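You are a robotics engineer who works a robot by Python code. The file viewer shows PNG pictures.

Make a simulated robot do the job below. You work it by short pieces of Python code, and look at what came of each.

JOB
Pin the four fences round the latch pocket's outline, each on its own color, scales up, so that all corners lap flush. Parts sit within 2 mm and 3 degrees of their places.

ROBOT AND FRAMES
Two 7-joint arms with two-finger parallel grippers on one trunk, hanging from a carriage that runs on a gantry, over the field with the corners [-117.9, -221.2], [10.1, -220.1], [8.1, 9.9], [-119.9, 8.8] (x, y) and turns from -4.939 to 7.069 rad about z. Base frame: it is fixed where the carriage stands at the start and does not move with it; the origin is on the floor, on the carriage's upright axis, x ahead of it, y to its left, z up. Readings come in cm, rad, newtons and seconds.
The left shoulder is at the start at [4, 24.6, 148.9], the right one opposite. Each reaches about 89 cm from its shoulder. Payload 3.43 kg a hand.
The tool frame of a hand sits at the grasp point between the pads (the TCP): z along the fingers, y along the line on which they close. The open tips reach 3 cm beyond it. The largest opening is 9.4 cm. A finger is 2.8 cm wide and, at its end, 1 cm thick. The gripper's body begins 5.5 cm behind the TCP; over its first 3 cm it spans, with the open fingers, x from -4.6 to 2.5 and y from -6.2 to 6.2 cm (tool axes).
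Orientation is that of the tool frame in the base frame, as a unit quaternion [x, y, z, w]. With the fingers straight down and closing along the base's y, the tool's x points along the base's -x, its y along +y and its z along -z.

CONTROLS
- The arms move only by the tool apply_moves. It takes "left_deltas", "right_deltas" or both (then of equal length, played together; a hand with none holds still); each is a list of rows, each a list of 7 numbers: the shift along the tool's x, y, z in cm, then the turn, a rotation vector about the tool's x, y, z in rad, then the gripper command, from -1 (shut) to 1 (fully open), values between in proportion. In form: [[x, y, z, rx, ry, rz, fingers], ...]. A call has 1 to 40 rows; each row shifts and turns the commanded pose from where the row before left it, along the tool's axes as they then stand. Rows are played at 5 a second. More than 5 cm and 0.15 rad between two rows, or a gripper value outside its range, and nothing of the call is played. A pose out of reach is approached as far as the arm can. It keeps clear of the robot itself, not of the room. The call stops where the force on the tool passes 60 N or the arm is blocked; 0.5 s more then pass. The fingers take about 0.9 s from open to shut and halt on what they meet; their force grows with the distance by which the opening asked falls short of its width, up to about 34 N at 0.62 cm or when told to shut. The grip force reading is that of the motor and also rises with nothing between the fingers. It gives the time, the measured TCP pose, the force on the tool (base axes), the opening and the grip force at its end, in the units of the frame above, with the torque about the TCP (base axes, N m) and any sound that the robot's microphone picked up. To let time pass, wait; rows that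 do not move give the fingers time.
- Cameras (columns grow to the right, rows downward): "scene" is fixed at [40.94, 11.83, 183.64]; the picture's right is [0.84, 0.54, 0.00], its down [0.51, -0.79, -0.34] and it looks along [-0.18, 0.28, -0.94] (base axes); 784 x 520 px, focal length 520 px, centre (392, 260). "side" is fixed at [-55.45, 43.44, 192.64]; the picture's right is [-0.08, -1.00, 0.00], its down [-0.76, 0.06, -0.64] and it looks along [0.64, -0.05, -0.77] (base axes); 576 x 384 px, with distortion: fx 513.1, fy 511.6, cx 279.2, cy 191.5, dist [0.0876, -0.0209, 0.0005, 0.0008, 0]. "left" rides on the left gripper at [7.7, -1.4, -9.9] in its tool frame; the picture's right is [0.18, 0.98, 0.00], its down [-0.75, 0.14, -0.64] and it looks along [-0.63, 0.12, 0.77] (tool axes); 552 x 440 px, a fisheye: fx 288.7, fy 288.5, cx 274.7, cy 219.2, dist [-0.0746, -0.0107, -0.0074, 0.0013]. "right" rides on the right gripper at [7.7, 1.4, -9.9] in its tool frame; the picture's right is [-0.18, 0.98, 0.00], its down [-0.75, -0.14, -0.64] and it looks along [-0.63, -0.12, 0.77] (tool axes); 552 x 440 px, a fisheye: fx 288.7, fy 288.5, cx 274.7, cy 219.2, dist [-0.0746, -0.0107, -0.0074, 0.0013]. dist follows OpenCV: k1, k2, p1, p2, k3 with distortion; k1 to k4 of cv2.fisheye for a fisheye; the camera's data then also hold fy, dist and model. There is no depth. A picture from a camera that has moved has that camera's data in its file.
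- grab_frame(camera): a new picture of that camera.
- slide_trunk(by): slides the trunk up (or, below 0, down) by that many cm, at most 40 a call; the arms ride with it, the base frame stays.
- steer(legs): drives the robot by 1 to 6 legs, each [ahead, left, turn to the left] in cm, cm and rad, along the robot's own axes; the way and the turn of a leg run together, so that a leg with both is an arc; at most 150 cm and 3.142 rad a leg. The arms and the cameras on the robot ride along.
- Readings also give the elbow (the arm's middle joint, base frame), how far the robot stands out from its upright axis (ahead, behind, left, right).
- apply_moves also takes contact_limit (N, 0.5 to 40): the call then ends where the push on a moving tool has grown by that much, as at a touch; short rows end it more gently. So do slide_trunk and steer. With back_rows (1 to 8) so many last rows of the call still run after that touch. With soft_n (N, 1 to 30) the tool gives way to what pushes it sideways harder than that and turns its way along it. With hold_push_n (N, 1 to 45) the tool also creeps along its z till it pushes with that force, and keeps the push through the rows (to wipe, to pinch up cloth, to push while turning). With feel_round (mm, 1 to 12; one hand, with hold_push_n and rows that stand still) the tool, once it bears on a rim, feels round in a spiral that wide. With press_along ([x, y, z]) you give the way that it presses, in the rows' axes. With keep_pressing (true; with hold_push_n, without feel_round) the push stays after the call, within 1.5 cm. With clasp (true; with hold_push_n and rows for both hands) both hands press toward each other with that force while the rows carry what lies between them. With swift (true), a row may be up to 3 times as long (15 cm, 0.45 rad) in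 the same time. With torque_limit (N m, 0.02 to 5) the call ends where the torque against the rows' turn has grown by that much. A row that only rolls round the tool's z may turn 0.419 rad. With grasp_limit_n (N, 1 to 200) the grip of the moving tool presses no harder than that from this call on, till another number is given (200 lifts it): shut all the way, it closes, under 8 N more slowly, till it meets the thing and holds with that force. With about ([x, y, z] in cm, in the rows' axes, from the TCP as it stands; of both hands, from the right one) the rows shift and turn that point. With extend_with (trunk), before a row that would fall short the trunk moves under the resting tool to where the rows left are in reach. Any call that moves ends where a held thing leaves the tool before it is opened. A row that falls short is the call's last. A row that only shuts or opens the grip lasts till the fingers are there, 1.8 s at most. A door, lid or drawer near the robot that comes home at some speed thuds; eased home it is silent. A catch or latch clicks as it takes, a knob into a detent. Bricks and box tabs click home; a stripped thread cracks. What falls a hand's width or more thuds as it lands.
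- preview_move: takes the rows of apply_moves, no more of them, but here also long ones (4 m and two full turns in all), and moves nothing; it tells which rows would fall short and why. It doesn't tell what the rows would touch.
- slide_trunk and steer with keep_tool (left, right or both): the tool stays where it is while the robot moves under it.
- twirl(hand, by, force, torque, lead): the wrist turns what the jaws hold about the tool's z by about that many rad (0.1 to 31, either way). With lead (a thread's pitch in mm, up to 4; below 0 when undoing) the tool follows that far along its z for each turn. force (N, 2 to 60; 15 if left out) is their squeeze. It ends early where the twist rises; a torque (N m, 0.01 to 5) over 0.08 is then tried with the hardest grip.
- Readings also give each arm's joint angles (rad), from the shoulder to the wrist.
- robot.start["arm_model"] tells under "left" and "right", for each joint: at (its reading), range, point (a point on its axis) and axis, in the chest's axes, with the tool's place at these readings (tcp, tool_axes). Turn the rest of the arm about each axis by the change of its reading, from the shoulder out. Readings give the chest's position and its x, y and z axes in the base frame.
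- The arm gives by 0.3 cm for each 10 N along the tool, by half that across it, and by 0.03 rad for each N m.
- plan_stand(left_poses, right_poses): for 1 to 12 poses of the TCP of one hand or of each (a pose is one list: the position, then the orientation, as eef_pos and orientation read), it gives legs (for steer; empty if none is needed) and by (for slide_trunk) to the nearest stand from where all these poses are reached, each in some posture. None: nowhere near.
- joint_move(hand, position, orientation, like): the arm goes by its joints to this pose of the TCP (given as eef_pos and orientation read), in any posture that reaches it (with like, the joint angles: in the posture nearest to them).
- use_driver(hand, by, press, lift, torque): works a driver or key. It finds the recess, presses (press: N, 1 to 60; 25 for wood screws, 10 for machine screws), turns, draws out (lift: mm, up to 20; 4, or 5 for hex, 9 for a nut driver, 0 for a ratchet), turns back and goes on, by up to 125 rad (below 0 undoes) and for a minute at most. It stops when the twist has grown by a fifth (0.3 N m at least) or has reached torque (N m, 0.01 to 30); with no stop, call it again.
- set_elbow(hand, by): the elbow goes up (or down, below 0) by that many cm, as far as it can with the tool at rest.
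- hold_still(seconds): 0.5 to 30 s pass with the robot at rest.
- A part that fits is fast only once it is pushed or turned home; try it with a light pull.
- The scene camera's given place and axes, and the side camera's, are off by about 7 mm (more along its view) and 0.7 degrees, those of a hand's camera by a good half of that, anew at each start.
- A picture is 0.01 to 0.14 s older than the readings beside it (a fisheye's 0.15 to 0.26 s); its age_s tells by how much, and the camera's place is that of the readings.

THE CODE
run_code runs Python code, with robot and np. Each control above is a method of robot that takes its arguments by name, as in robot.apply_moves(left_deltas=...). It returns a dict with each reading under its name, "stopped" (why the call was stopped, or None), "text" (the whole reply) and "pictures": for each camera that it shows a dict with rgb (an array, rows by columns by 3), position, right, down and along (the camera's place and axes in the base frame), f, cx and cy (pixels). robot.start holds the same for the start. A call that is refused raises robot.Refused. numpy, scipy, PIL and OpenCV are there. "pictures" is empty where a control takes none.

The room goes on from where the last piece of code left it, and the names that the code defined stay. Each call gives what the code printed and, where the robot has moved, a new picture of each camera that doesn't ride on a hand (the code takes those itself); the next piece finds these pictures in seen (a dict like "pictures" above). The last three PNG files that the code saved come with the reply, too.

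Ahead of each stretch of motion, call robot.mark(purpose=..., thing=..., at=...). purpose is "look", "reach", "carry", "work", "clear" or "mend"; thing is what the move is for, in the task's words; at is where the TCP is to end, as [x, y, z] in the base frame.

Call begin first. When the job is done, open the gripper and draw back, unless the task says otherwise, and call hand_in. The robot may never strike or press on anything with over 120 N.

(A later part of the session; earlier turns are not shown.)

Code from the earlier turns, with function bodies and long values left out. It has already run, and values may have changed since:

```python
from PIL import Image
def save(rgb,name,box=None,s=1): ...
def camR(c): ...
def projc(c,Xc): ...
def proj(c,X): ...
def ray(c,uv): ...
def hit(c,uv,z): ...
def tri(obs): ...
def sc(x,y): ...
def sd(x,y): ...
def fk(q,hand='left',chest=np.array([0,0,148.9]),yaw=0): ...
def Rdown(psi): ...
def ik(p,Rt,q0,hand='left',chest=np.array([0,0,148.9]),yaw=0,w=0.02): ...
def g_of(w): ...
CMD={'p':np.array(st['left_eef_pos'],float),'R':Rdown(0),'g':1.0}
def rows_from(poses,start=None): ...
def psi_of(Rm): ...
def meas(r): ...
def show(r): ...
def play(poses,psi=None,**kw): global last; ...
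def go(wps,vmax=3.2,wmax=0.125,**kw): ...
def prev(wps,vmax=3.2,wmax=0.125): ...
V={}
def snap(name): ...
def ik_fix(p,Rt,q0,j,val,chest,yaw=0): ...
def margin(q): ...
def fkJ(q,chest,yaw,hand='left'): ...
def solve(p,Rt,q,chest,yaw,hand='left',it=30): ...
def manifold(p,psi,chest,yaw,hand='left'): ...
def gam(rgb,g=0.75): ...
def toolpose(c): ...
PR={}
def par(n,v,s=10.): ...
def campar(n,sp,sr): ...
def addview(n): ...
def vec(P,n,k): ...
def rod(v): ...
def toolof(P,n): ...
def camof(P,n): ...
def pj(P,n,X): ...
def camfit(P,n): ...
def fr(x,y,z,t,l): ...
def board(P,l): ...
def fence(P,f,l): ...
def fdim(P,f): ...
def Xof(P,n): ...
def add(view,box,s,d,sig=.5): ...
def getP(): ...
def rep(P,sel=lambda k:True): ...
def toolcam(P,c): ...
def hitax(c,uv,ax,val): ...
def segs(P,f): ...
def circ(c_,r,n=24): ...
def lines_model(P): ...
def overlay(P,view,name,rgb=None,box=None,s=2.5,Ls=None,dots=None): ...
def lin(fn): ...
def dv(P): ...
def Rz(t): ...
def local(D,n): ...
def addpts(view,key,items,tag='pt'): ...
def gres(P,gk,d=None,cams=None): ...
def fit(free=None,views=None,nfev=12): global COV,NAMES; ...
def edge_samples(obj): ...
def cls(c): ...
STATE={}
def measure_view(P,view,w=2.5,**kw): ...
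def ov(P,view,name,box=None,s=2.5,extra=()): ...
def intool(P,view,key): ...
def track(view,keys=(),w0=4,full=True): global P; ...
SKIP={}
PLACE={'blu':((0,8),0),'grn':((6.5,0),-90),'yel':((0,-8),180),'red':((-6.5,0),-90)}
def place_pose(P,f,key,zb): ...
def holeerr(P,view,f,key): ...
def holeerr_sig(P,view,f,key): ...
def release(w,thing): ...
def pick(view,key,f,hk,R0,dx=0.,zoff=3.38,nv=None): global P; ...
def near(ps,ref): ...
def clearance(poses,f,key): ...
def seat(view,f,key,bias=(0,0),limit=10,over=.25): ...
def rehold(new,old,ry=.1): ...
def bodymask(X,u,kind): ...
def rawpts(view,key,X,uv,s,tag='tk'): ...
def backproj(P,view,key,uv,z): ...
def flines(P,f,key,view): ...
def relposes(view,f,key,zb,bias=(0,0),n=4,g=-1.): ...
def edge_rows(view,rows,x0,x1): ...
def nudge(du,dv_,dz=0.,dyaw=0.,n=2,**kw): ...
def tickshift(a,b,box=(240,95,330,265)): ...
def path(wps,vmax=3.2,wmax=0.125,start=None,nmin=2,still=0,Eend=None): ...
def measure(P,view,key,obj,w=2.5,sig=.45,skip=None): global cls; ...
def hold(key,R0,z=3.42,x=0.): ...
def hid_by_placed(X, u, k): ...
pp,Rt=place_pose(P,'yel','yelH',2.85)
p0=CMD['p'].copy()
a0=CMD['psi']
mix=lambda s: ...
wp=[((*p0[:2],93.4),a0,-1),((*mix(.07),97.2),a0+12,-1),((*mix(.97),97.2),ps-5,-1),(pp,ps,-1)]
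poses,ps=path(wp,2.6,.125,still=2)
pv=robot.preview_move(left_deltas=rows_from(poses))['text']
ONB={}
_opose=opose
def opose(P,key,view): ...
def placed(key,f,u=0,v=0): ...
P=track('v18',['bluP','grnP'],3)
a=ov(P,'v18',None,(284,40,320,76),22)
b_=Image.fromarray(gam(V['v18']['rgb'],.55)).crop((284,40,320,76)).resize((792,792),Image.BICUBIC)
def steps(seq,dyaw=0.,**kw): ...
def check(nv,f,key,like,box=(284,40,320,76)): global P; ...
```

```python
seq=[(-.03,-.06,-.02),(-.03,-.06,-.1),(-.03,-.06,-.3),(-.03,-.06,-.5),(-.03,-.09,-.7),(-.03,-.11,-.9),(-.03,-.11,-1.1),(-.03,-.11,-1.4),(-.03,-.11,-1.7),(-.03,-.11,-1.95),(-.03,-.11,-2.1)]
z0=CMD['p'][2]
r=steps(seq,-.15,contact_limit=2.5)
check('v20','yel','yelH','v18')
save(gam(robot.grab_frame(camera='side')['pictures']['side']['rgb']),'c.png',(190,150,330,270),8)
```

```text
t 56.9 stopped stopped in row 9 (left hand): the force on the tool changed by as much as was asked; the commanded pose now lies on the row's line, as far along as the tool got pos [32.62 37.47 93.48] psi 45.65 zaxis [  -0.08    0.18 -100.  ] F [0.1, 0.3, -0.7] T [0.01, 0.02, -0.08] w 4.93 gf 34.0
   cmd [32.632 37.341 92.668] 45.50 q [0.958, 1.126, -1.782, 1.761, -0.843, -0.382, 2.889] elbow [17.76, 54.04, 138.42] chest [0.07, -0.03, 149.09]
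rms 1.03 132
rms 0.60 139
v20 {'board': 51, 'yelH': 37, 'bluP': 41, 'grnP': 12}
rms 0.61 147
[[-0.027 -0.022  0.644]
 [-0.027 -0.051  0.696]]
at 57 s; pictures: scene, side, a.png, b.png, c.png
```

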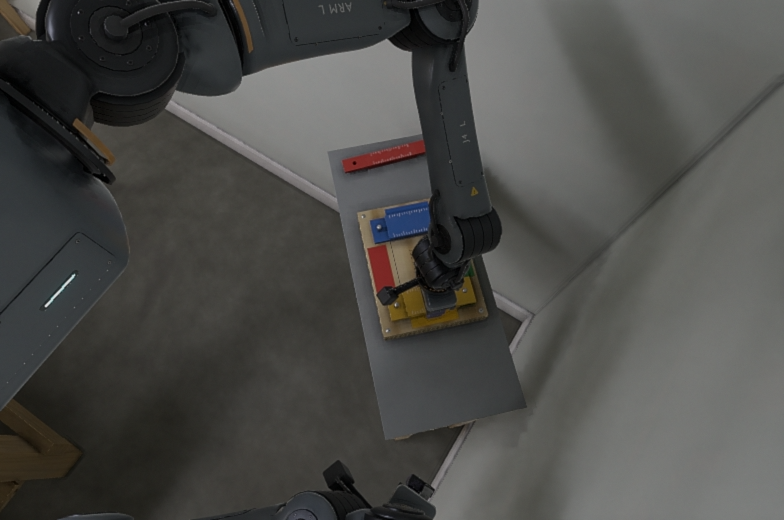

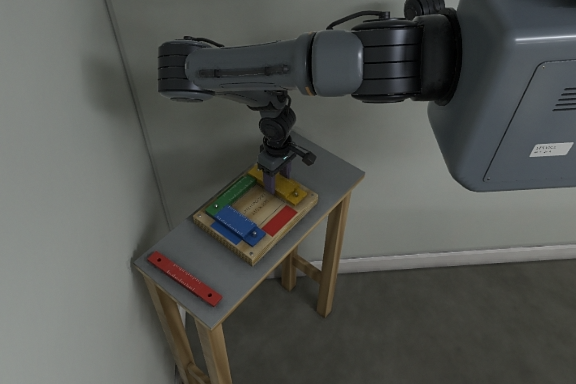

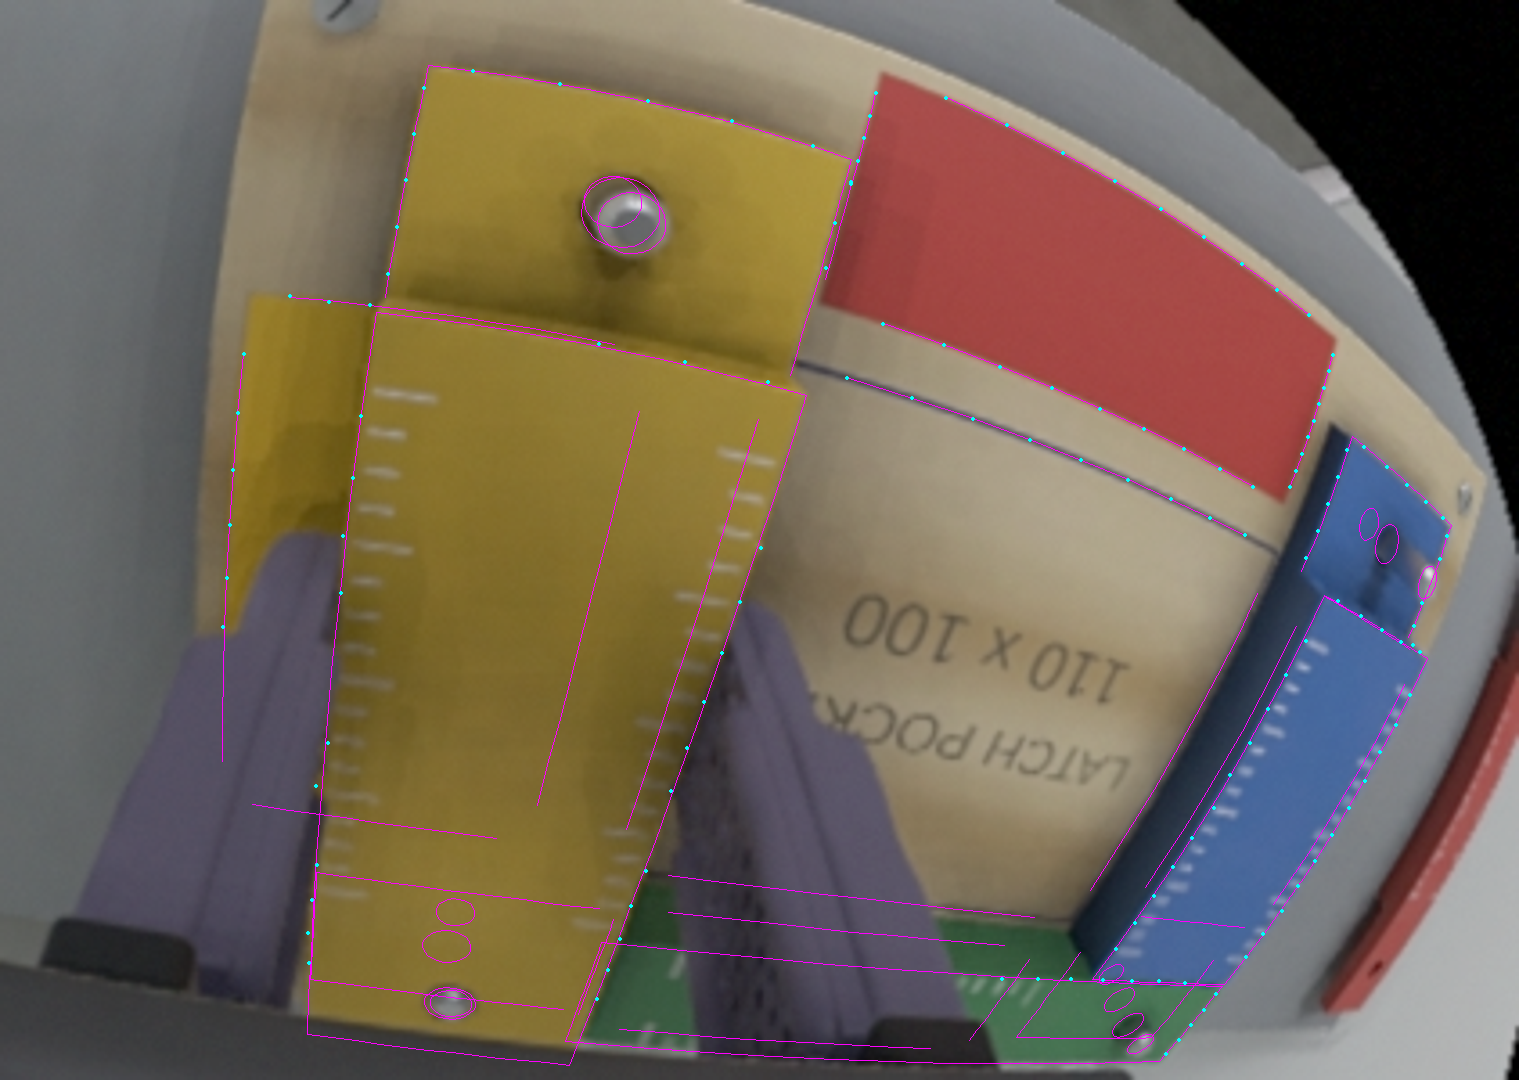

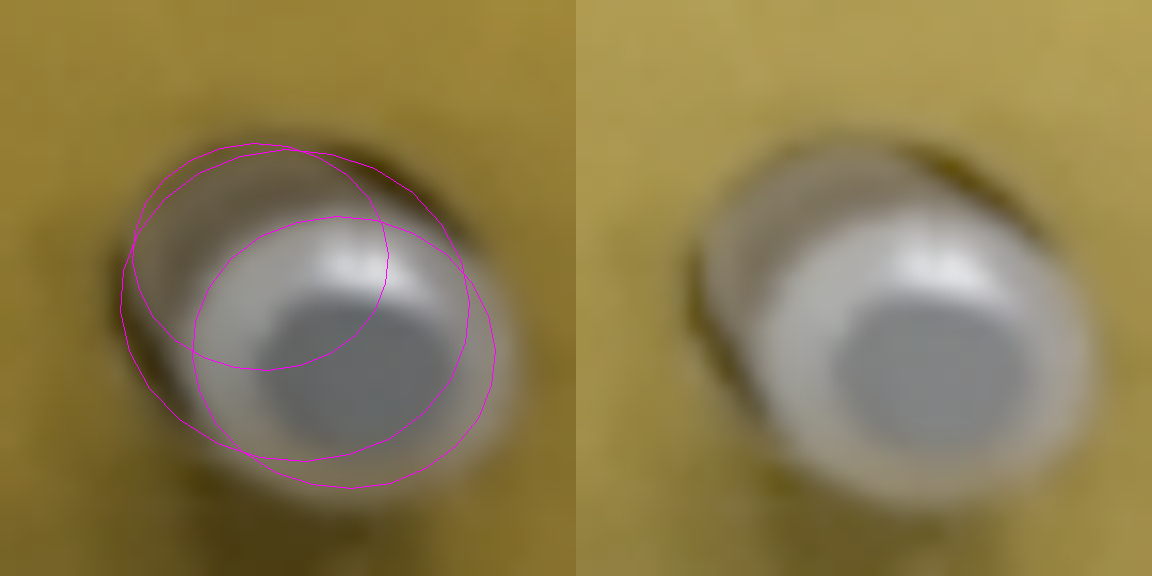

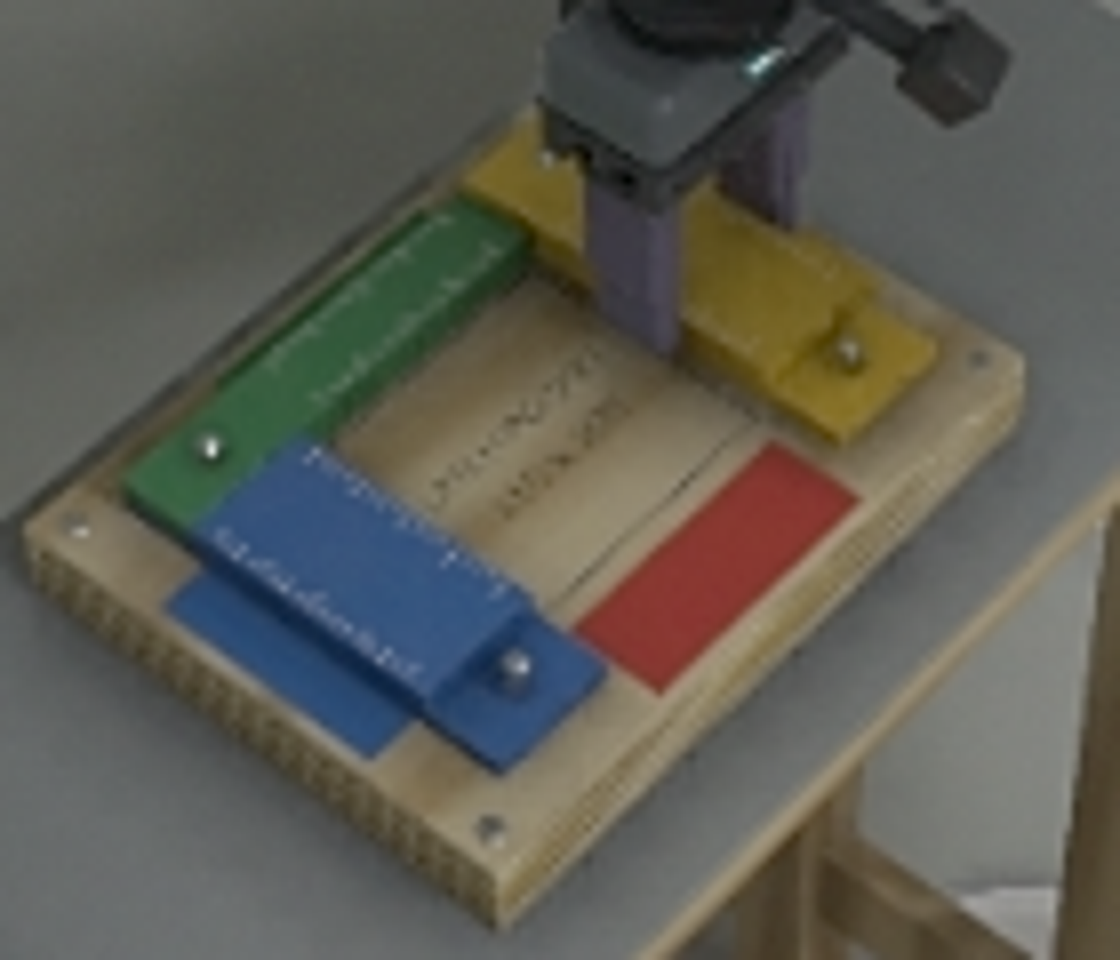

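```python
p20,_=toolof(P,'v20');p19,_=toolof(P,'v19');CMD['p'][2]=z0-(p19[2]-p20[2]);print(CMD['p'])
seq=[(0,-.06,0),(0,-.06,-.1),(0,-.06,-.3),(0,-.06,-.55),(0,-.06,-.8),(0,-.06,-.95)]
r=steps(seq,-.1,contact_limit=7)
check('v21','yel','yelH','v18')
save(gam(robot.grab_frame(camera='side')['pictures']['side']['rgb']),'c.png',(190,150,330,270),8)
```

```text
[32.632 37.341 93.552]
t 58.7 stopped stopped in row 6 (left hand): the force on the tool changed by as much as was asked; the commanded pose now lies on the row's line, as far along as the tool got pos [32.65 37.49 92.83] psi 45.54 zaxis [  -0.52    0.21 -100.  ] F [-1.9, 1.7, 0.6] T [0.04, 0.04, -0.06] w 4.93 gf 34.1
   cmd [32.674 37.299 92.602] 45.40 q [0.948, 1.112, -1.784, 1.74, -0.829, -0.38, 2.876] elbow [18.03, 53.71, 138.0] chest [0.06, -0.01, 149.09]
rms 0.87 141
rms 0.63 150
v21 {'board': 53, 'yelH': 42, 'bluP': 39, 'grnP': 13}
rms 0.52 153
[[ 0.017 -0.064 -0.064]
 [ 0.017 -0.053  0.012]]
at 59 s; pictures: scene, side, a.png, b.png, c.png
```

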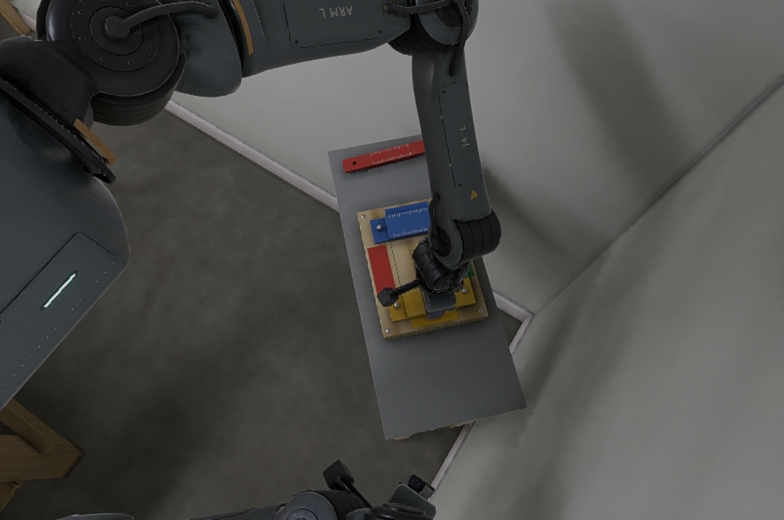

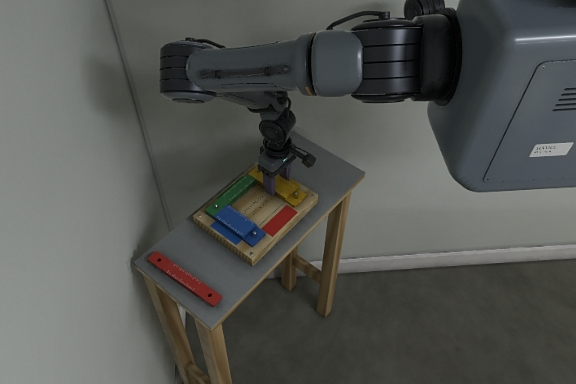

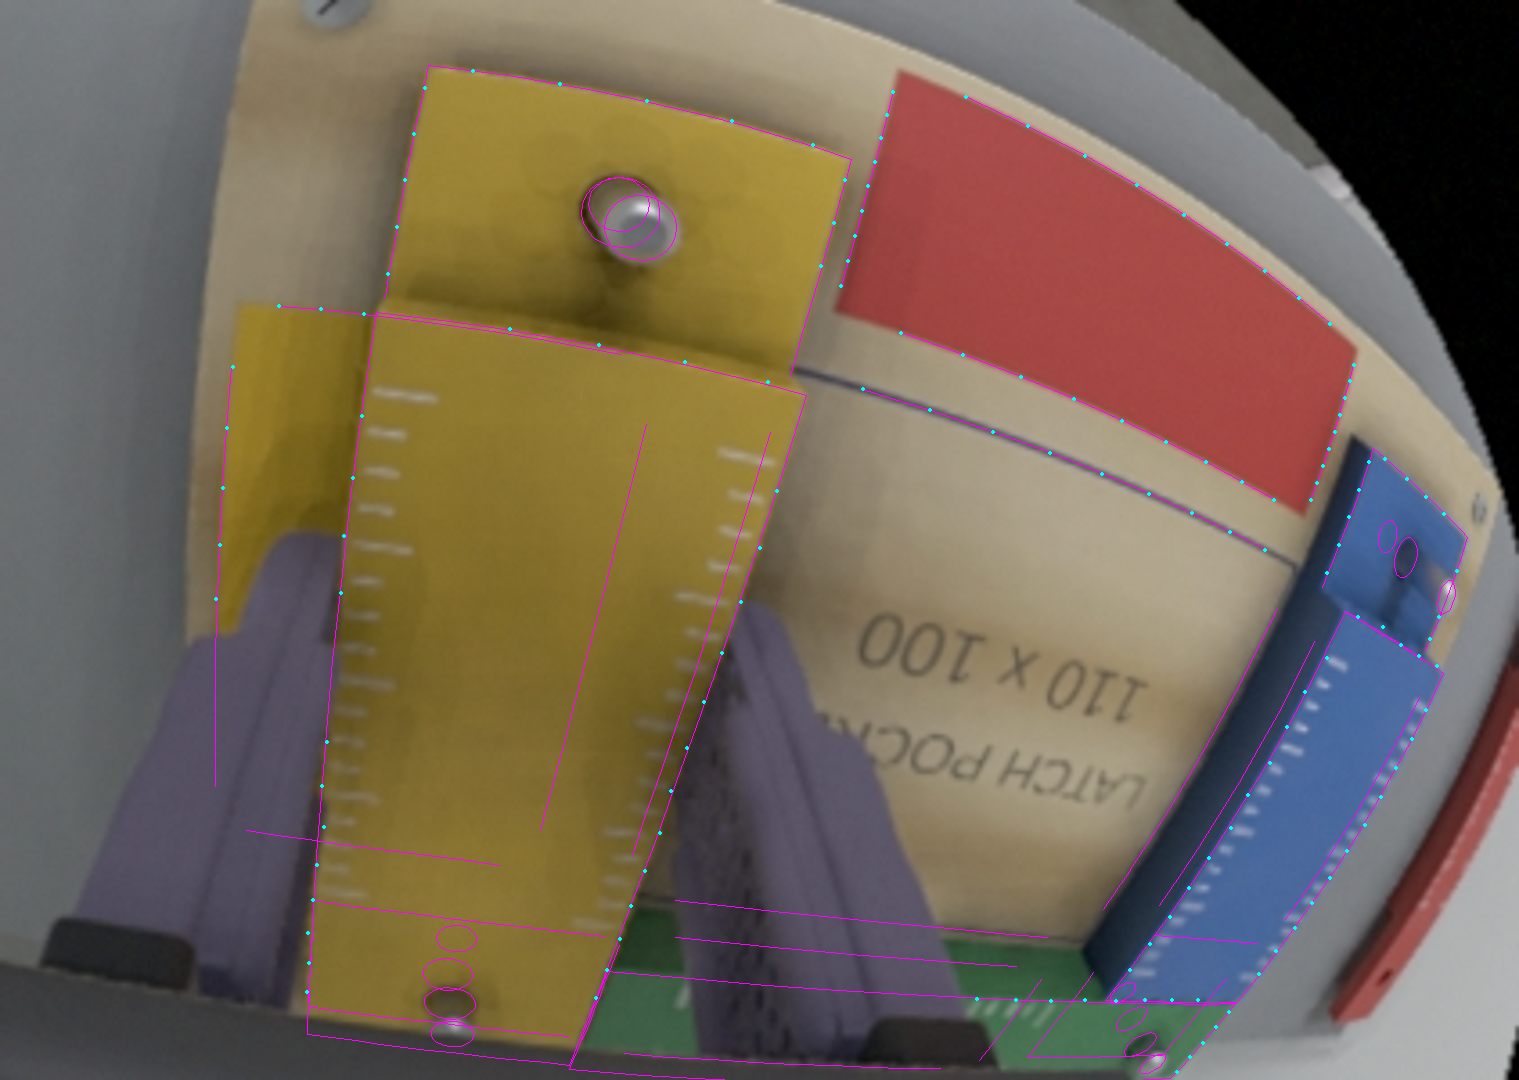

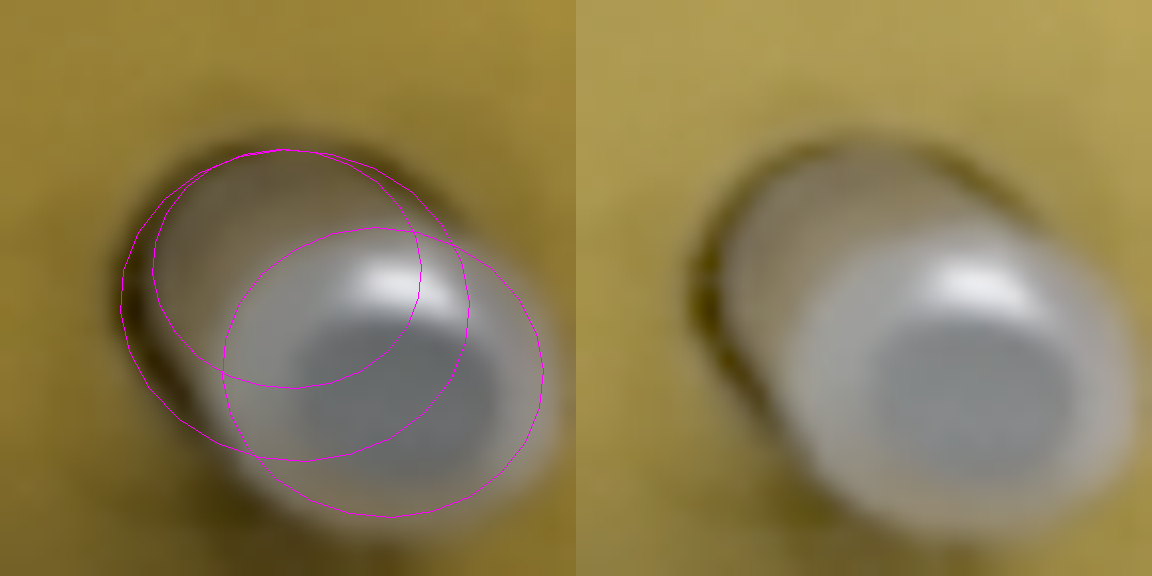

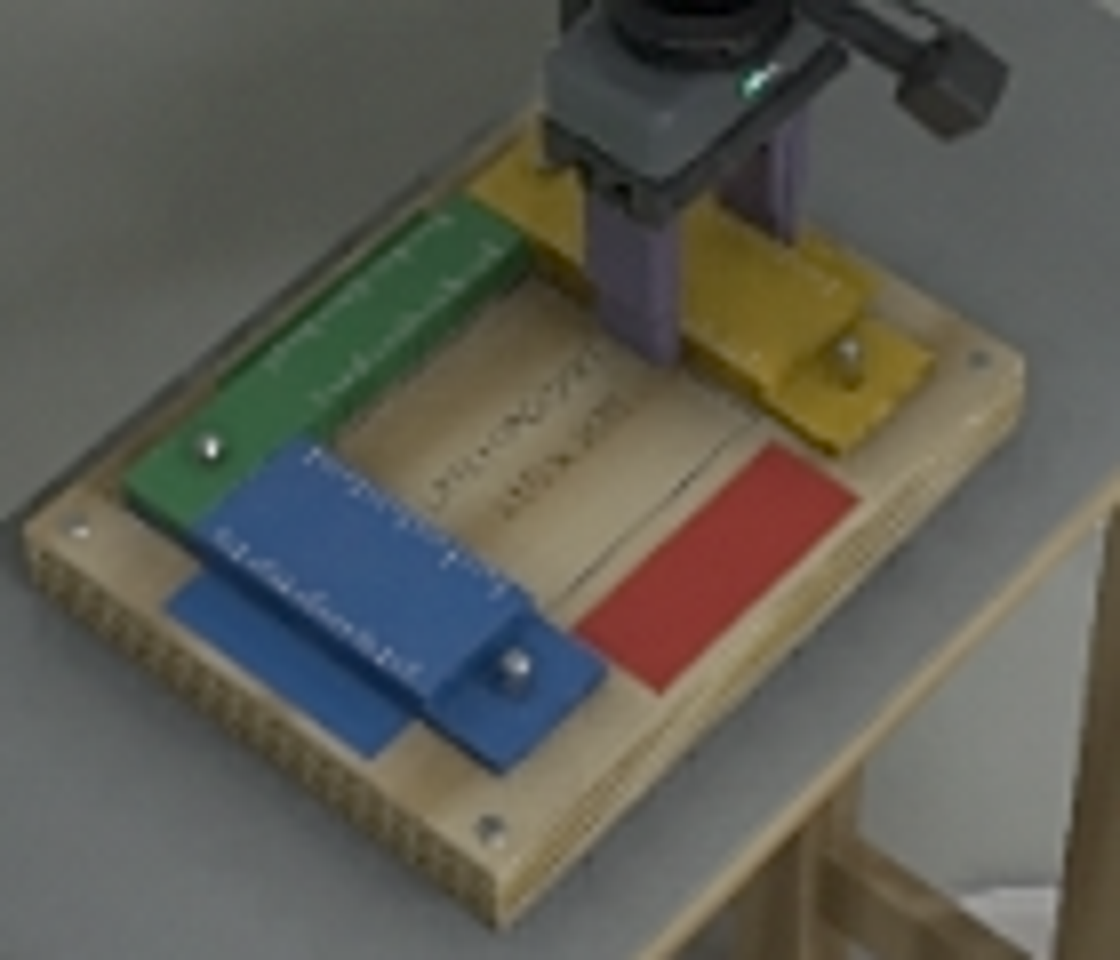

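```python
p21,_=toolof(P,'v21');CMD['p'][2]=z0-(p19[2]-p21[2])
r=release(6.2,'yellow fence')
rp_=np.array([P['redX'],P['redY']]);rpsi=np.degrees(P['redT'])
p0=CMD['p'].copy();a0=CMD['psi'];mix=lambda s:p0[:2]*(1-s)+rp_*s
wp=[((*p0[:2],95.6),a0,g_of(6.2)),((*mix(.11),97.4),a0,g_of(6.2)),((*mix(.85),97.0),rpsi,g_of(4.6)),((*rp_,92.4),rpsi,g_of(4.6))]
poses,ps=path(wp,3.0,.12,still=1)
pv=robot.preview_move(left_deltas=rows_from(poses))['text'];print(pv)
if 'every row' in pv:
    robot.mark(purpose='reach',thing='red fence',at=[*map(float,rp_),89.4])
    r=play(poses,ps)
    c=snap('v22');c['nocmd']=True;addview('v22');STATE['v22']={'board':'board','red':'red'}
    SKIP[('v22','board')]=lambda X,u,k: not(X[1]>11.3 or X[0]<-5.5 and abs(X[1])<5.1)
    P=getP();ov(P,'v22','a.png',(0,0,552,300),3)
```

```text
t 59.6 stopped None pos [32.67 37.35 92.99] psi 45.54 zaxis [  -0.52    0.21 -100.  ] F [-0.2, -0.5, 0.1] T [0.0, -0.01, 0.02] w 6.21 gf 0.2
   cmd [32.674 37.299 92.856] 45.40 q [0.948, 1.11, -1.782, 1.738, -0.831, -0.38, 2.878] elbow [18.15, 53.63, 138.19] chest [0.08, -0.03, 149.09]
every row is in reach
t 63.1 stopped None pos [ 8.26 61.26 92.37] psi 48.93 zaxis [   0.08   -0.18 -100.  ] F [-0.4, -1.0, -0.3] T [0.02, 0.01, -0.03] w 4.61 gf 0.0
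   cmd [ 8.296 61.145 92.4  ] 49.18 q [0.688, 1.62, -2.087, 1.623, -0.171, -0.012, 2.402] elbow [3.54, 58.8, 147.08] chest [-0.03, -0.03, 148.94]
at 63 s; pictures: scene, side, a.png
```

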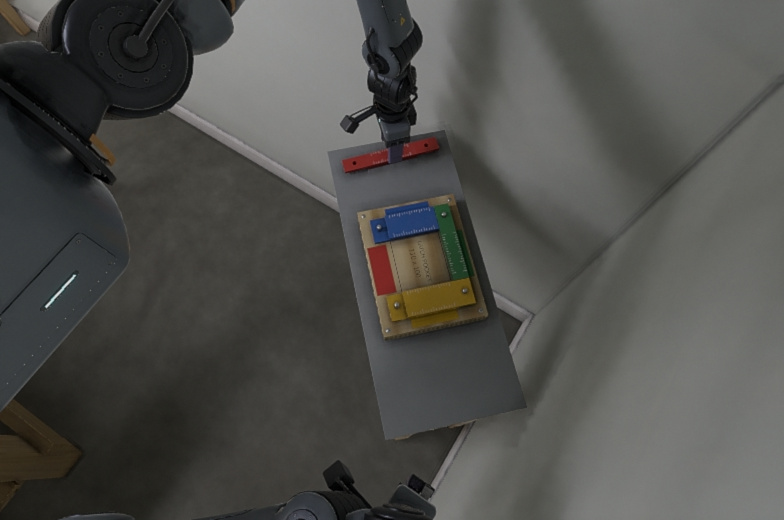

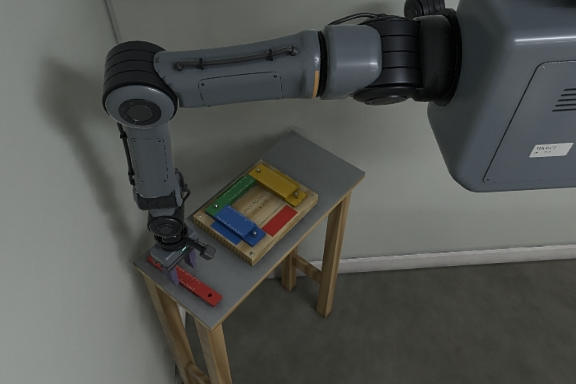

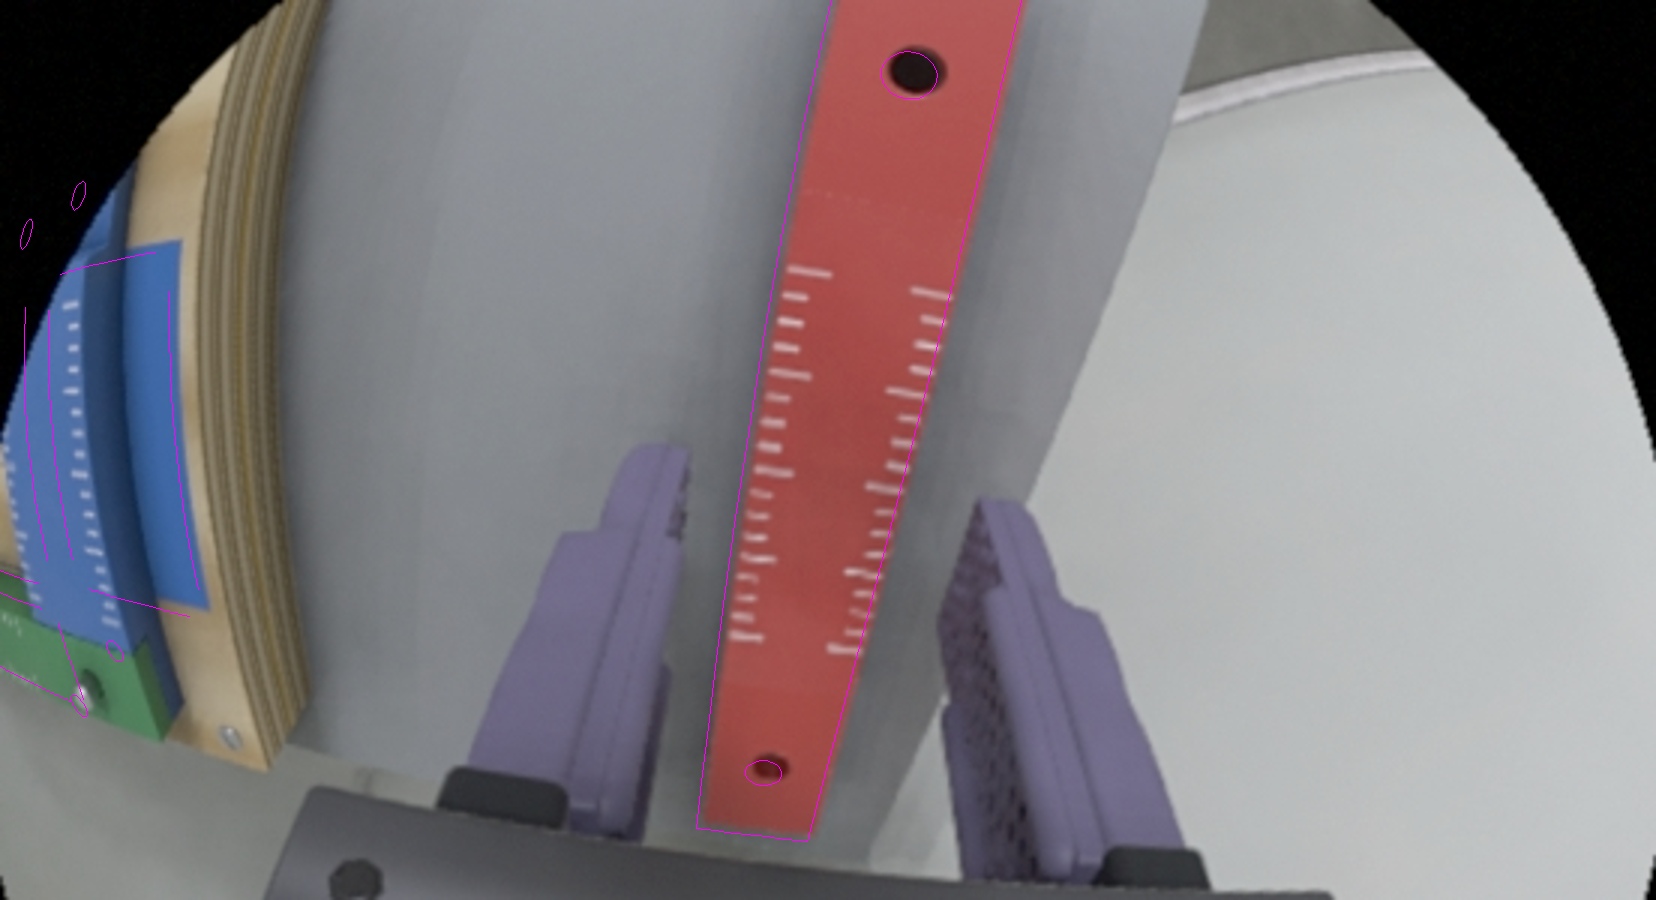

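```python
P=track('v22',[],4);print(intool(P,'v22','red'))
SKIP[('v23','board')]=SKIP[('v22','board')]
r=pick('v22','red','red','redH',np.diag([-1,1,-1]),zoff=3.33,nv='v23')
save(gam(V['v23']['rgb']),'b.png',(220,60,350,300),5)
```

```text
rms 0.91 75
rms 0.76 75
v22 {'board': 13, 'red': 56}
rms 0.61 4618
(array([0.212, 0.136, 6.479]), np.float64(179.5975433611998))
t 65.1 stopped None pos [ 8.05 61.24 89.34] psi 49.44 zaxis [  -0.01   -0.45 -100.  ] F [-0.4, -0.2, 0.4] T [0.02, 0.01, -0.02] w 4.61 gf 0.0
   cmd [ 8.054 61.075 89.251] 49.58 q [0.639, 1.515, -2.117, 1.529, -0.093, -0.002, 2.463] elbow [5.45, 58.35, 144.48] chest [-0.03, -0.03, 148.93]
t 66.2 stopped None pos [ 8.07 61.19 89.34] psi 49.44 zaxis [   0.17   -0.36 -100.  ] F [0.4, -0.1, -0.1] T [0.0, 0.0, 0.03] w 2.9 gf 34.1
   cmd [ 8.054 61.075 89.251] 49.58 q [0.639, 1.515, -2.117, 1.531, -0.093, -0.002, 2.463] elbow [5.45, 58.35, 144.48] chest [-0.03, -0.03, 148.93]
rms 0.65 47
rms 0.61 48
v23 {'board': 10, 'redH': 25}
rms 0.60 4665
redH_px 0.032±0.02; redH_py -0.006±0.02; redH_pz 3.114±0.13; redH_rx 0.00±0.23°; redH_ry 0.12±0.32°; redH_rz 0.06±0.11°
at 66 s; pictures: scene, side, a.png, b.png
```

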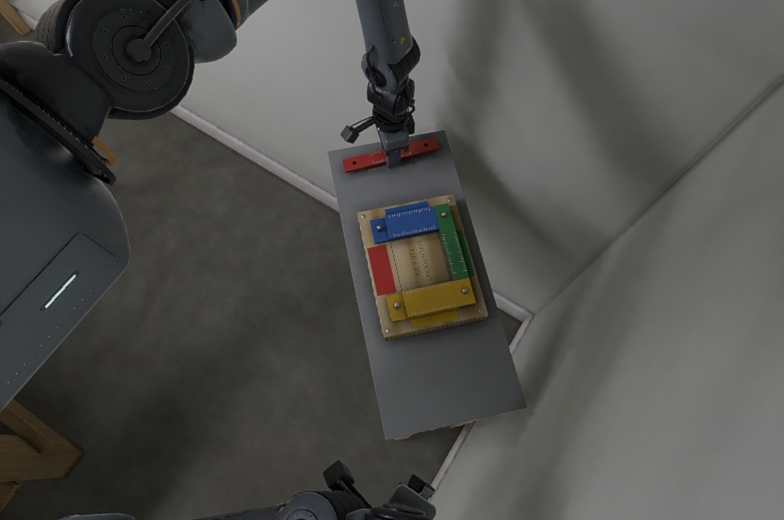

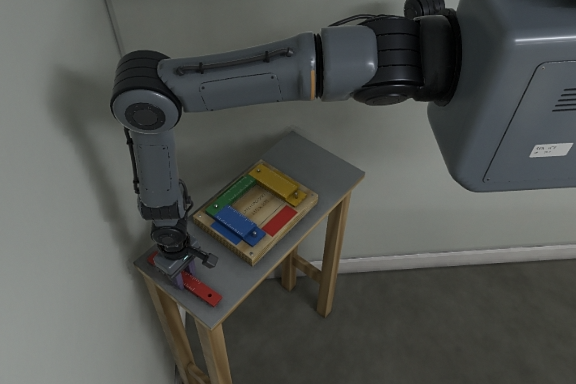

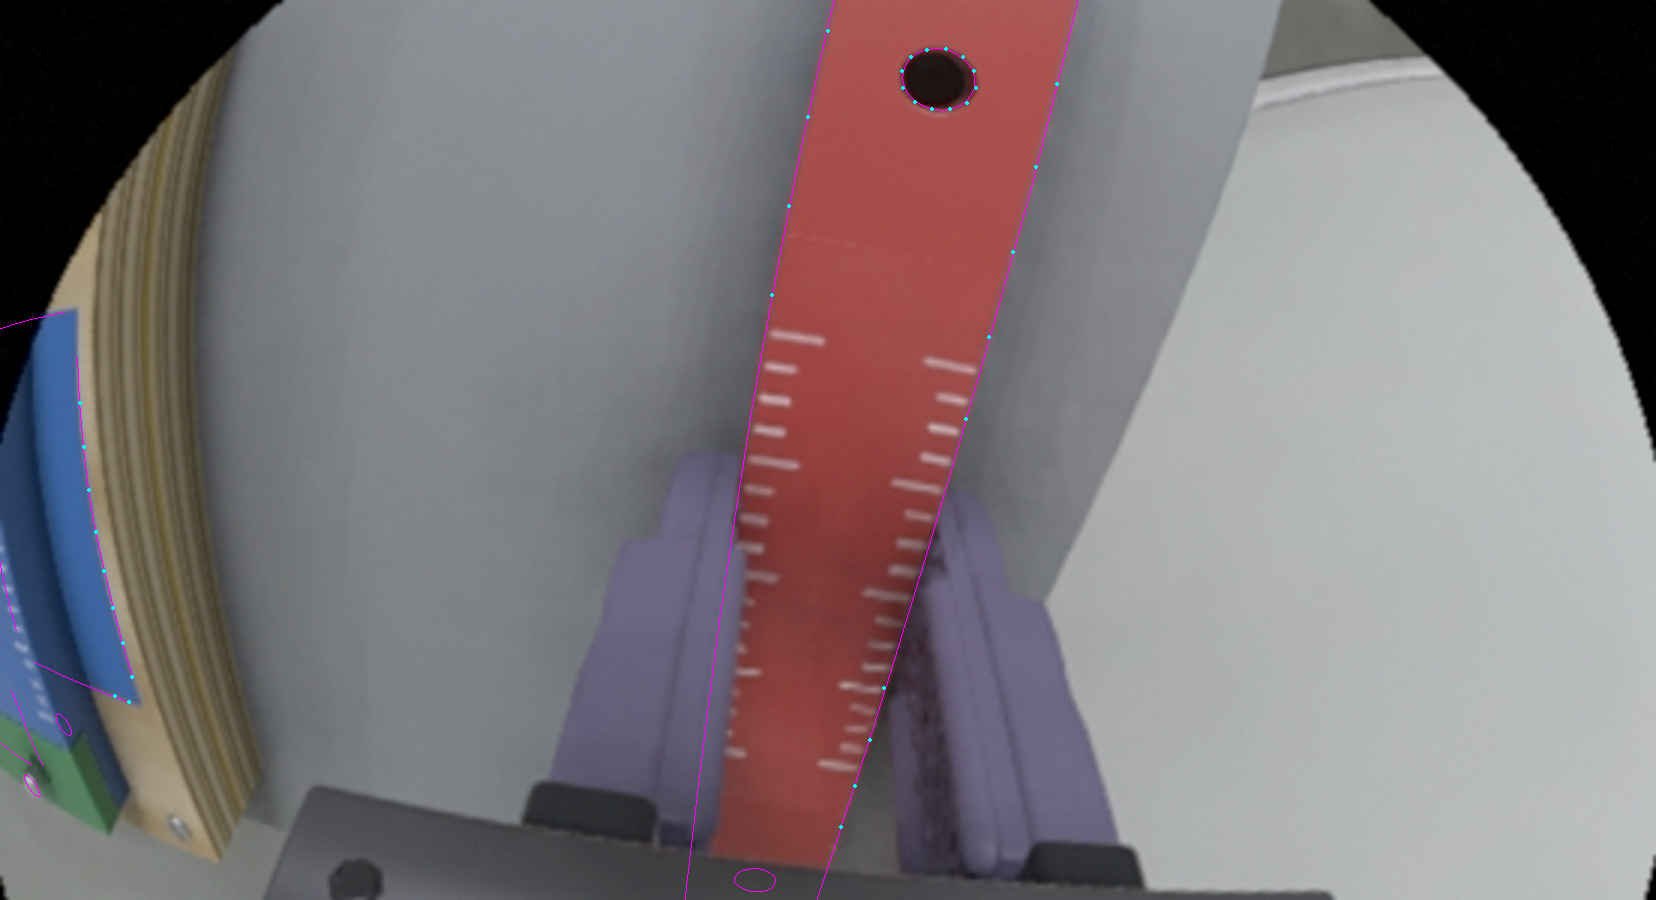

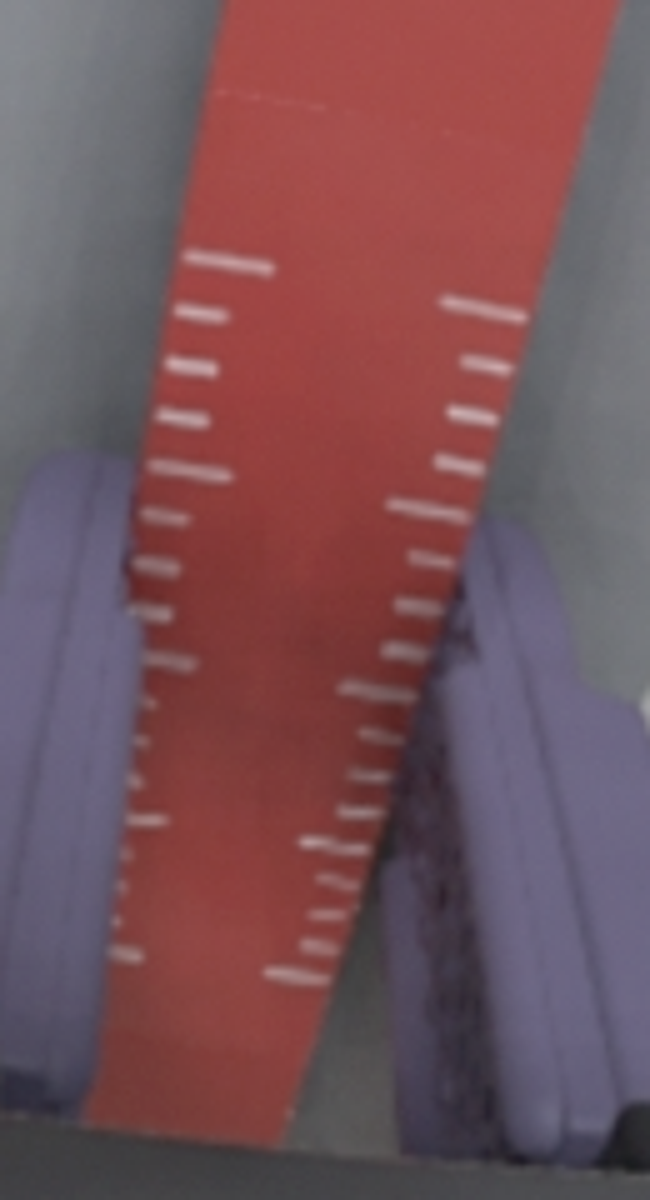

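```python
TKr=np.array([(-x,y,1.6) for y in(-.7,.7) for x in(4,2,0,-2,-4)],float)
u23=np.array([(274,269),(232,475),(197,665),(167,820),(143,957),(440,302),(386,505),(338,687),(299,842),(264,972)])/5+[220,60]-.5
rawpts('v23','redH',TKr,u23,.4)
P=fit(nfev=6);rep(P,lambda k:k.startswith('redH'));print(gres(P,('v23','redH','tk')).reshape(-1,2).round(1).tolist())
pp,Rt=place_pose(P,'red','redH',2.1);ps=near(psi_of(Rt),-45);p0=CMD['p'].copy();a0=CMD['psi']
mix=lambda s:p0[:2]*(1-s)+pp[:2]*s
wp=[((*p0[:2],92.5),a0,-1),((*mix(.14),97.0),a0-10,-1),((*mix(.95),96.9),ps+4,-1),(pp,ps,-1)]
poses,ps=path(wp,2.6,.115,still=2);clearance(poses,'red','redH')
pv=robot.preview_move(left_deltas=rows_from(poses))['text'];print(len(poses),pv,pp,ps,Rt[:,2]*100)
if 'every row' in pv:
    robot.mark(purpose='carry',thing='red fence',at=[*map(float,place_pose(P,'red','redH',0)[0])])
    r=play(poses,ps)
    placed('yelP','yel',.02,-.06)
    c=snap('v24');c['nocmd']=True;addview('v24');STATE['v24']={'board':'board','red':'redH','blu':'bluP','grn':'grnP','yel':'yelP'}
    P=getP();ov(P,'v24','a.png',(0,0,552,300),3);print(tickshift('v23','v24'))
```

```text
rms 0.61 4685
redH_px 0.029±0.02; redH_py -0.000±0.01; redH_pz 3.151±0.12; redH_rx -0.04±0.22°; redH_ry 0.23±0.22°; redH_rz 0.05±0.08°
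[[-0.2, -0.3], [-0.3, 0.8], [-0.5, -0.1], [-0.3, 0.6], [-0.3, -0.3], [0.4, -0.6], [0.5, 0.0], [0.6, -0.1], [0.1, -0.1], [0.2, -0.1]]
max x,y [30.937 70.013] over board [None, None, None, None, None, None, 4.3, 4.3, 4.3, 4.3, 4.3, 4.3, 4.2, 4.2, 4.2, 4.2, 4.2, 2.9, 2.1, 2.1, 2.1]
21 every row is in reach [22.423 38.483 94.827] -44.48630501033541 [  0.237  -0.323 -99.999]
t 70.7 stopped None pos [22.41 38.47 94.9 ] psi -44.52 zaxis [   0.11   -0.26 -100.  ] F [-0.7, 0.4, -0.6] T [0.02, 0.0, 0.0] w 2.9 gf 34.0
   cmd [22.423 38.483 94.827] -44.49 q [0.84, 1.34, -1.831, 2.014, -0.682, -0.511, 1.243] elbow [11.36, 56.75, 141.42] chest [-0.01, 0.07, 149.15]
[([-0.01, 0.02], 0.99), ([-0.01, -0.03], 1.0), ([0.04, -0.0], 1.0)]
at 71 s; pictures: scene, side, a.png
```

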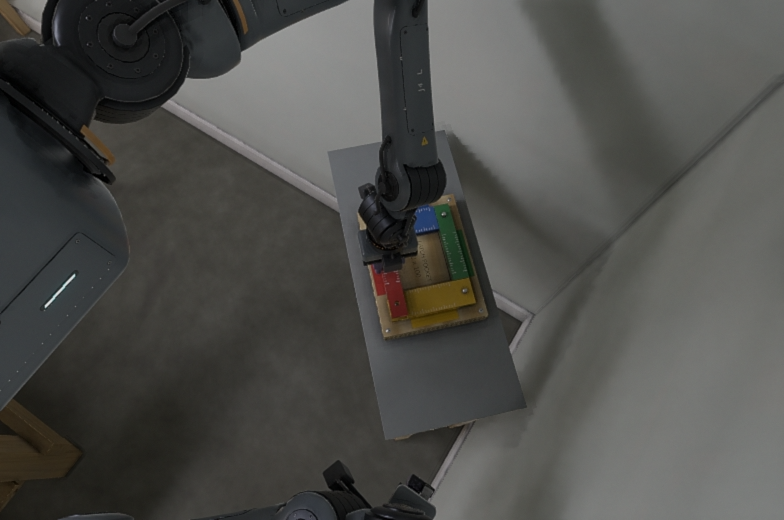

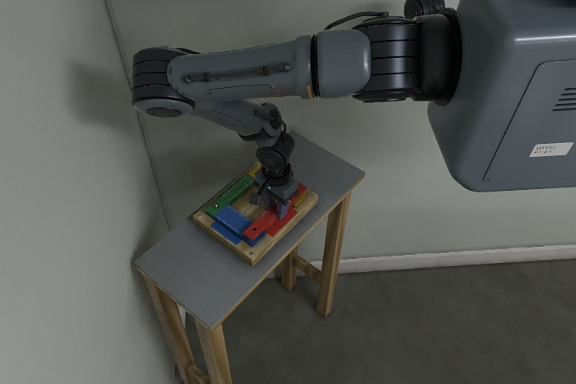

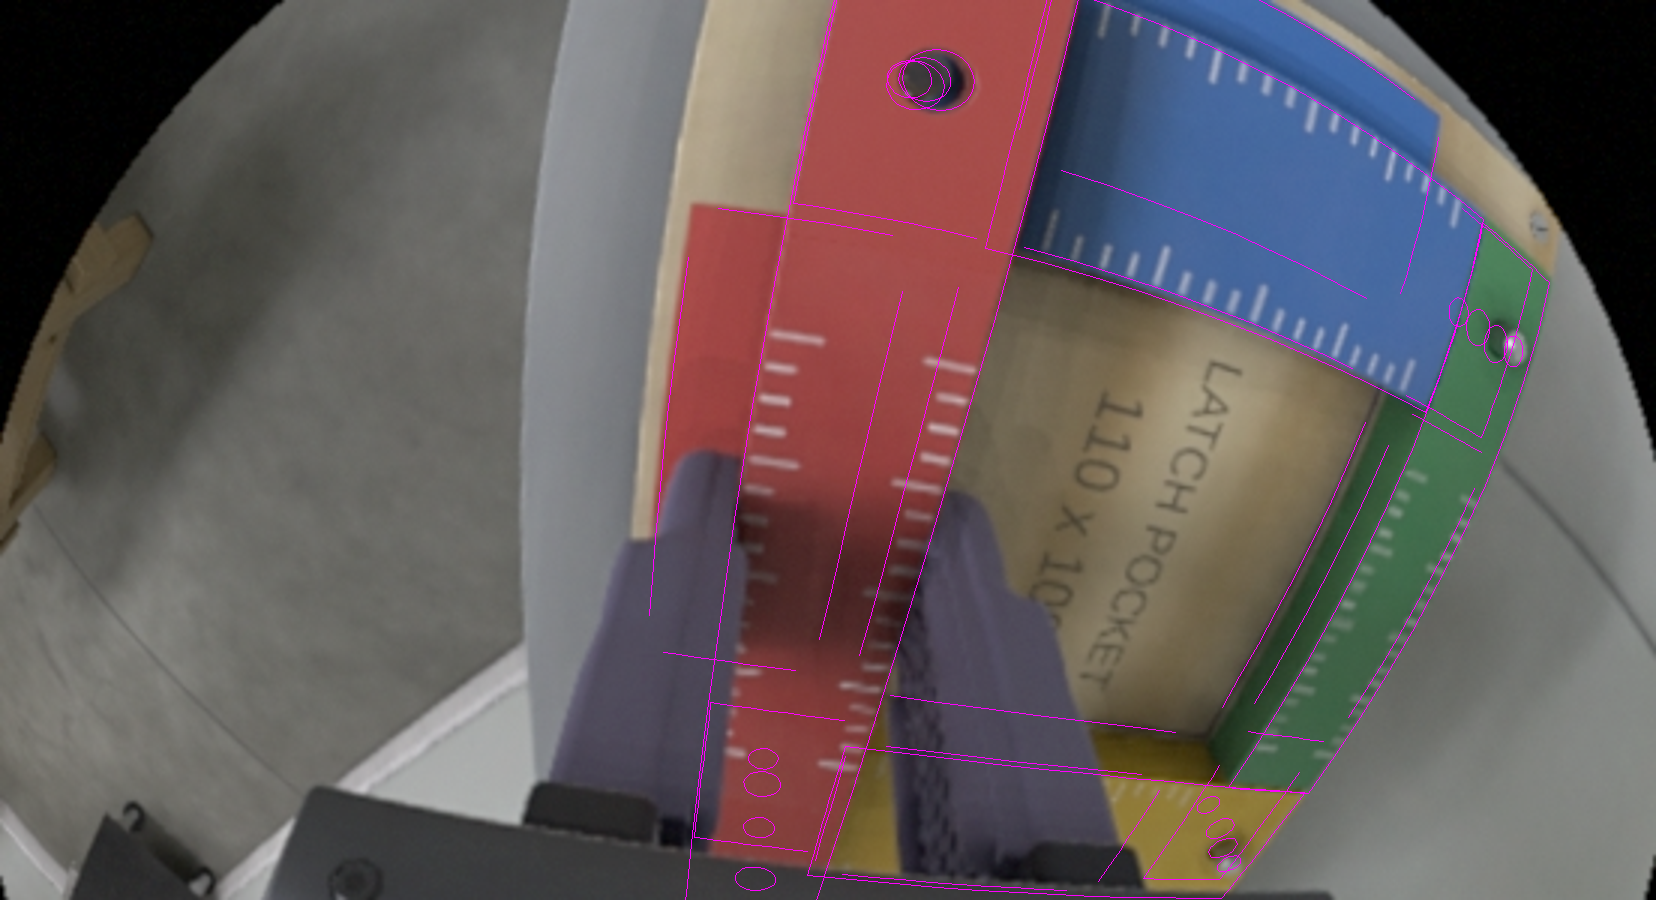

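```python
for k,v,s in(('yelPU',.017,.025),('yelPV',-.058,.025),('yelPT',-.001,.003),('grnPU',.063,.03),('grnPV',-.04,.04),('grnPT',-.001,.003)): PR[k][1]=v;PR[k][2]=s
SKIP[('v24','board')]=lambda X,u,k: not(X[0]<-9 or (X[0]<-8.3 and X[1]>0) or X[1]>12 or (X[1]>11.3 and X[0]>0))
SKIP[('v24','blu')]=lambda X,u,k: k=='hole' or abs(X[0])>4.3 or X[0]<-3
SKIP[('v24','grn')]=lambda X,u,k: k=='hole' or X[0]>5.3
SKIP[('v24','yel')]=lambda X,u,k: k=='hole' or u[0]<370
SKIP[('v24','red')]=lambda X,u,k: k=='hole'
rawpts('v24','redH',TKr,u23,.4)
P=track('v24',['yelP'],3)
rep(P,lambda k:k[:4] in('redH','bluP','grnP','yelP','v24_') or k in('Sl','Ss','Ws','Wl'))
print(holeerr(P,'v24','red','redH'));print(holeerr_sig(P,'v24','red','redH'))
ov(P,'v24','a.png',(180,0,552,300),4)
box=(294,8,330,44)
a=ov(P,'v24',None,box,20);b_=Image.fromarray(gam(V['v24']['rgb'],.55)).crop(box).resize(a.size,Image.BICUBIC)
Image.fromarray(np.hstack([a,b_])).save('b.png')
s4=robot.grab_frame(camera='scene')['pictures']['scene']
overlay(P,'scene','c.png',rgb=s4['rgb'],box=(375,265,485,330),s=13,Ls=flines(P,'red','redH','v24')+flines(P,'yel','yelP','v24'))
```

```text
rms 0.86 107
rms 0.98 108
v24 {'board': 10, 'redH': 12, 'bluP': 18, 'grnP': 28, 'yelP': 10}
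rms 0.61 4792
Ws 2.479±0.00; Ss 4.977±0.01; Wl 1.487±0.00; Sl 5.469±0.01; bluPU 0.036±0.01; bluPV -0.057±0.02; bluPT 0.31±0.13°; grnPU 0.083±0.02; grnPV -0.079±0.03; grnPT 0.35±0.18°; redH_px 0.017±0.02; redH_py 0.002±0.01; redH_pz 3.166±0.12; redH_rx -0.06±0.22°; redH_ry 0.15±0.18°; redH_rz 0.06±0.07°; yelPU 0.023±0.02; yelPV -0.055±0.02; yelPT -0.06±0.16°; v24_px 0.104±0.03; v24_rx 0.01±0.08°; v24_py 0.002±0.02; v24_ry 0.03±0.08°; v24_pz -0.083±0.03; v24_rz -0.05±0.07°
[[ 0.092 -0.077  2.031]
 [ 0.058 -0.077  2.023]]
[[0.018 0.018 0.042]
 [0.022 0.018 0.037]]
at 71 s; pictures: a.png, b.png, c.png
```

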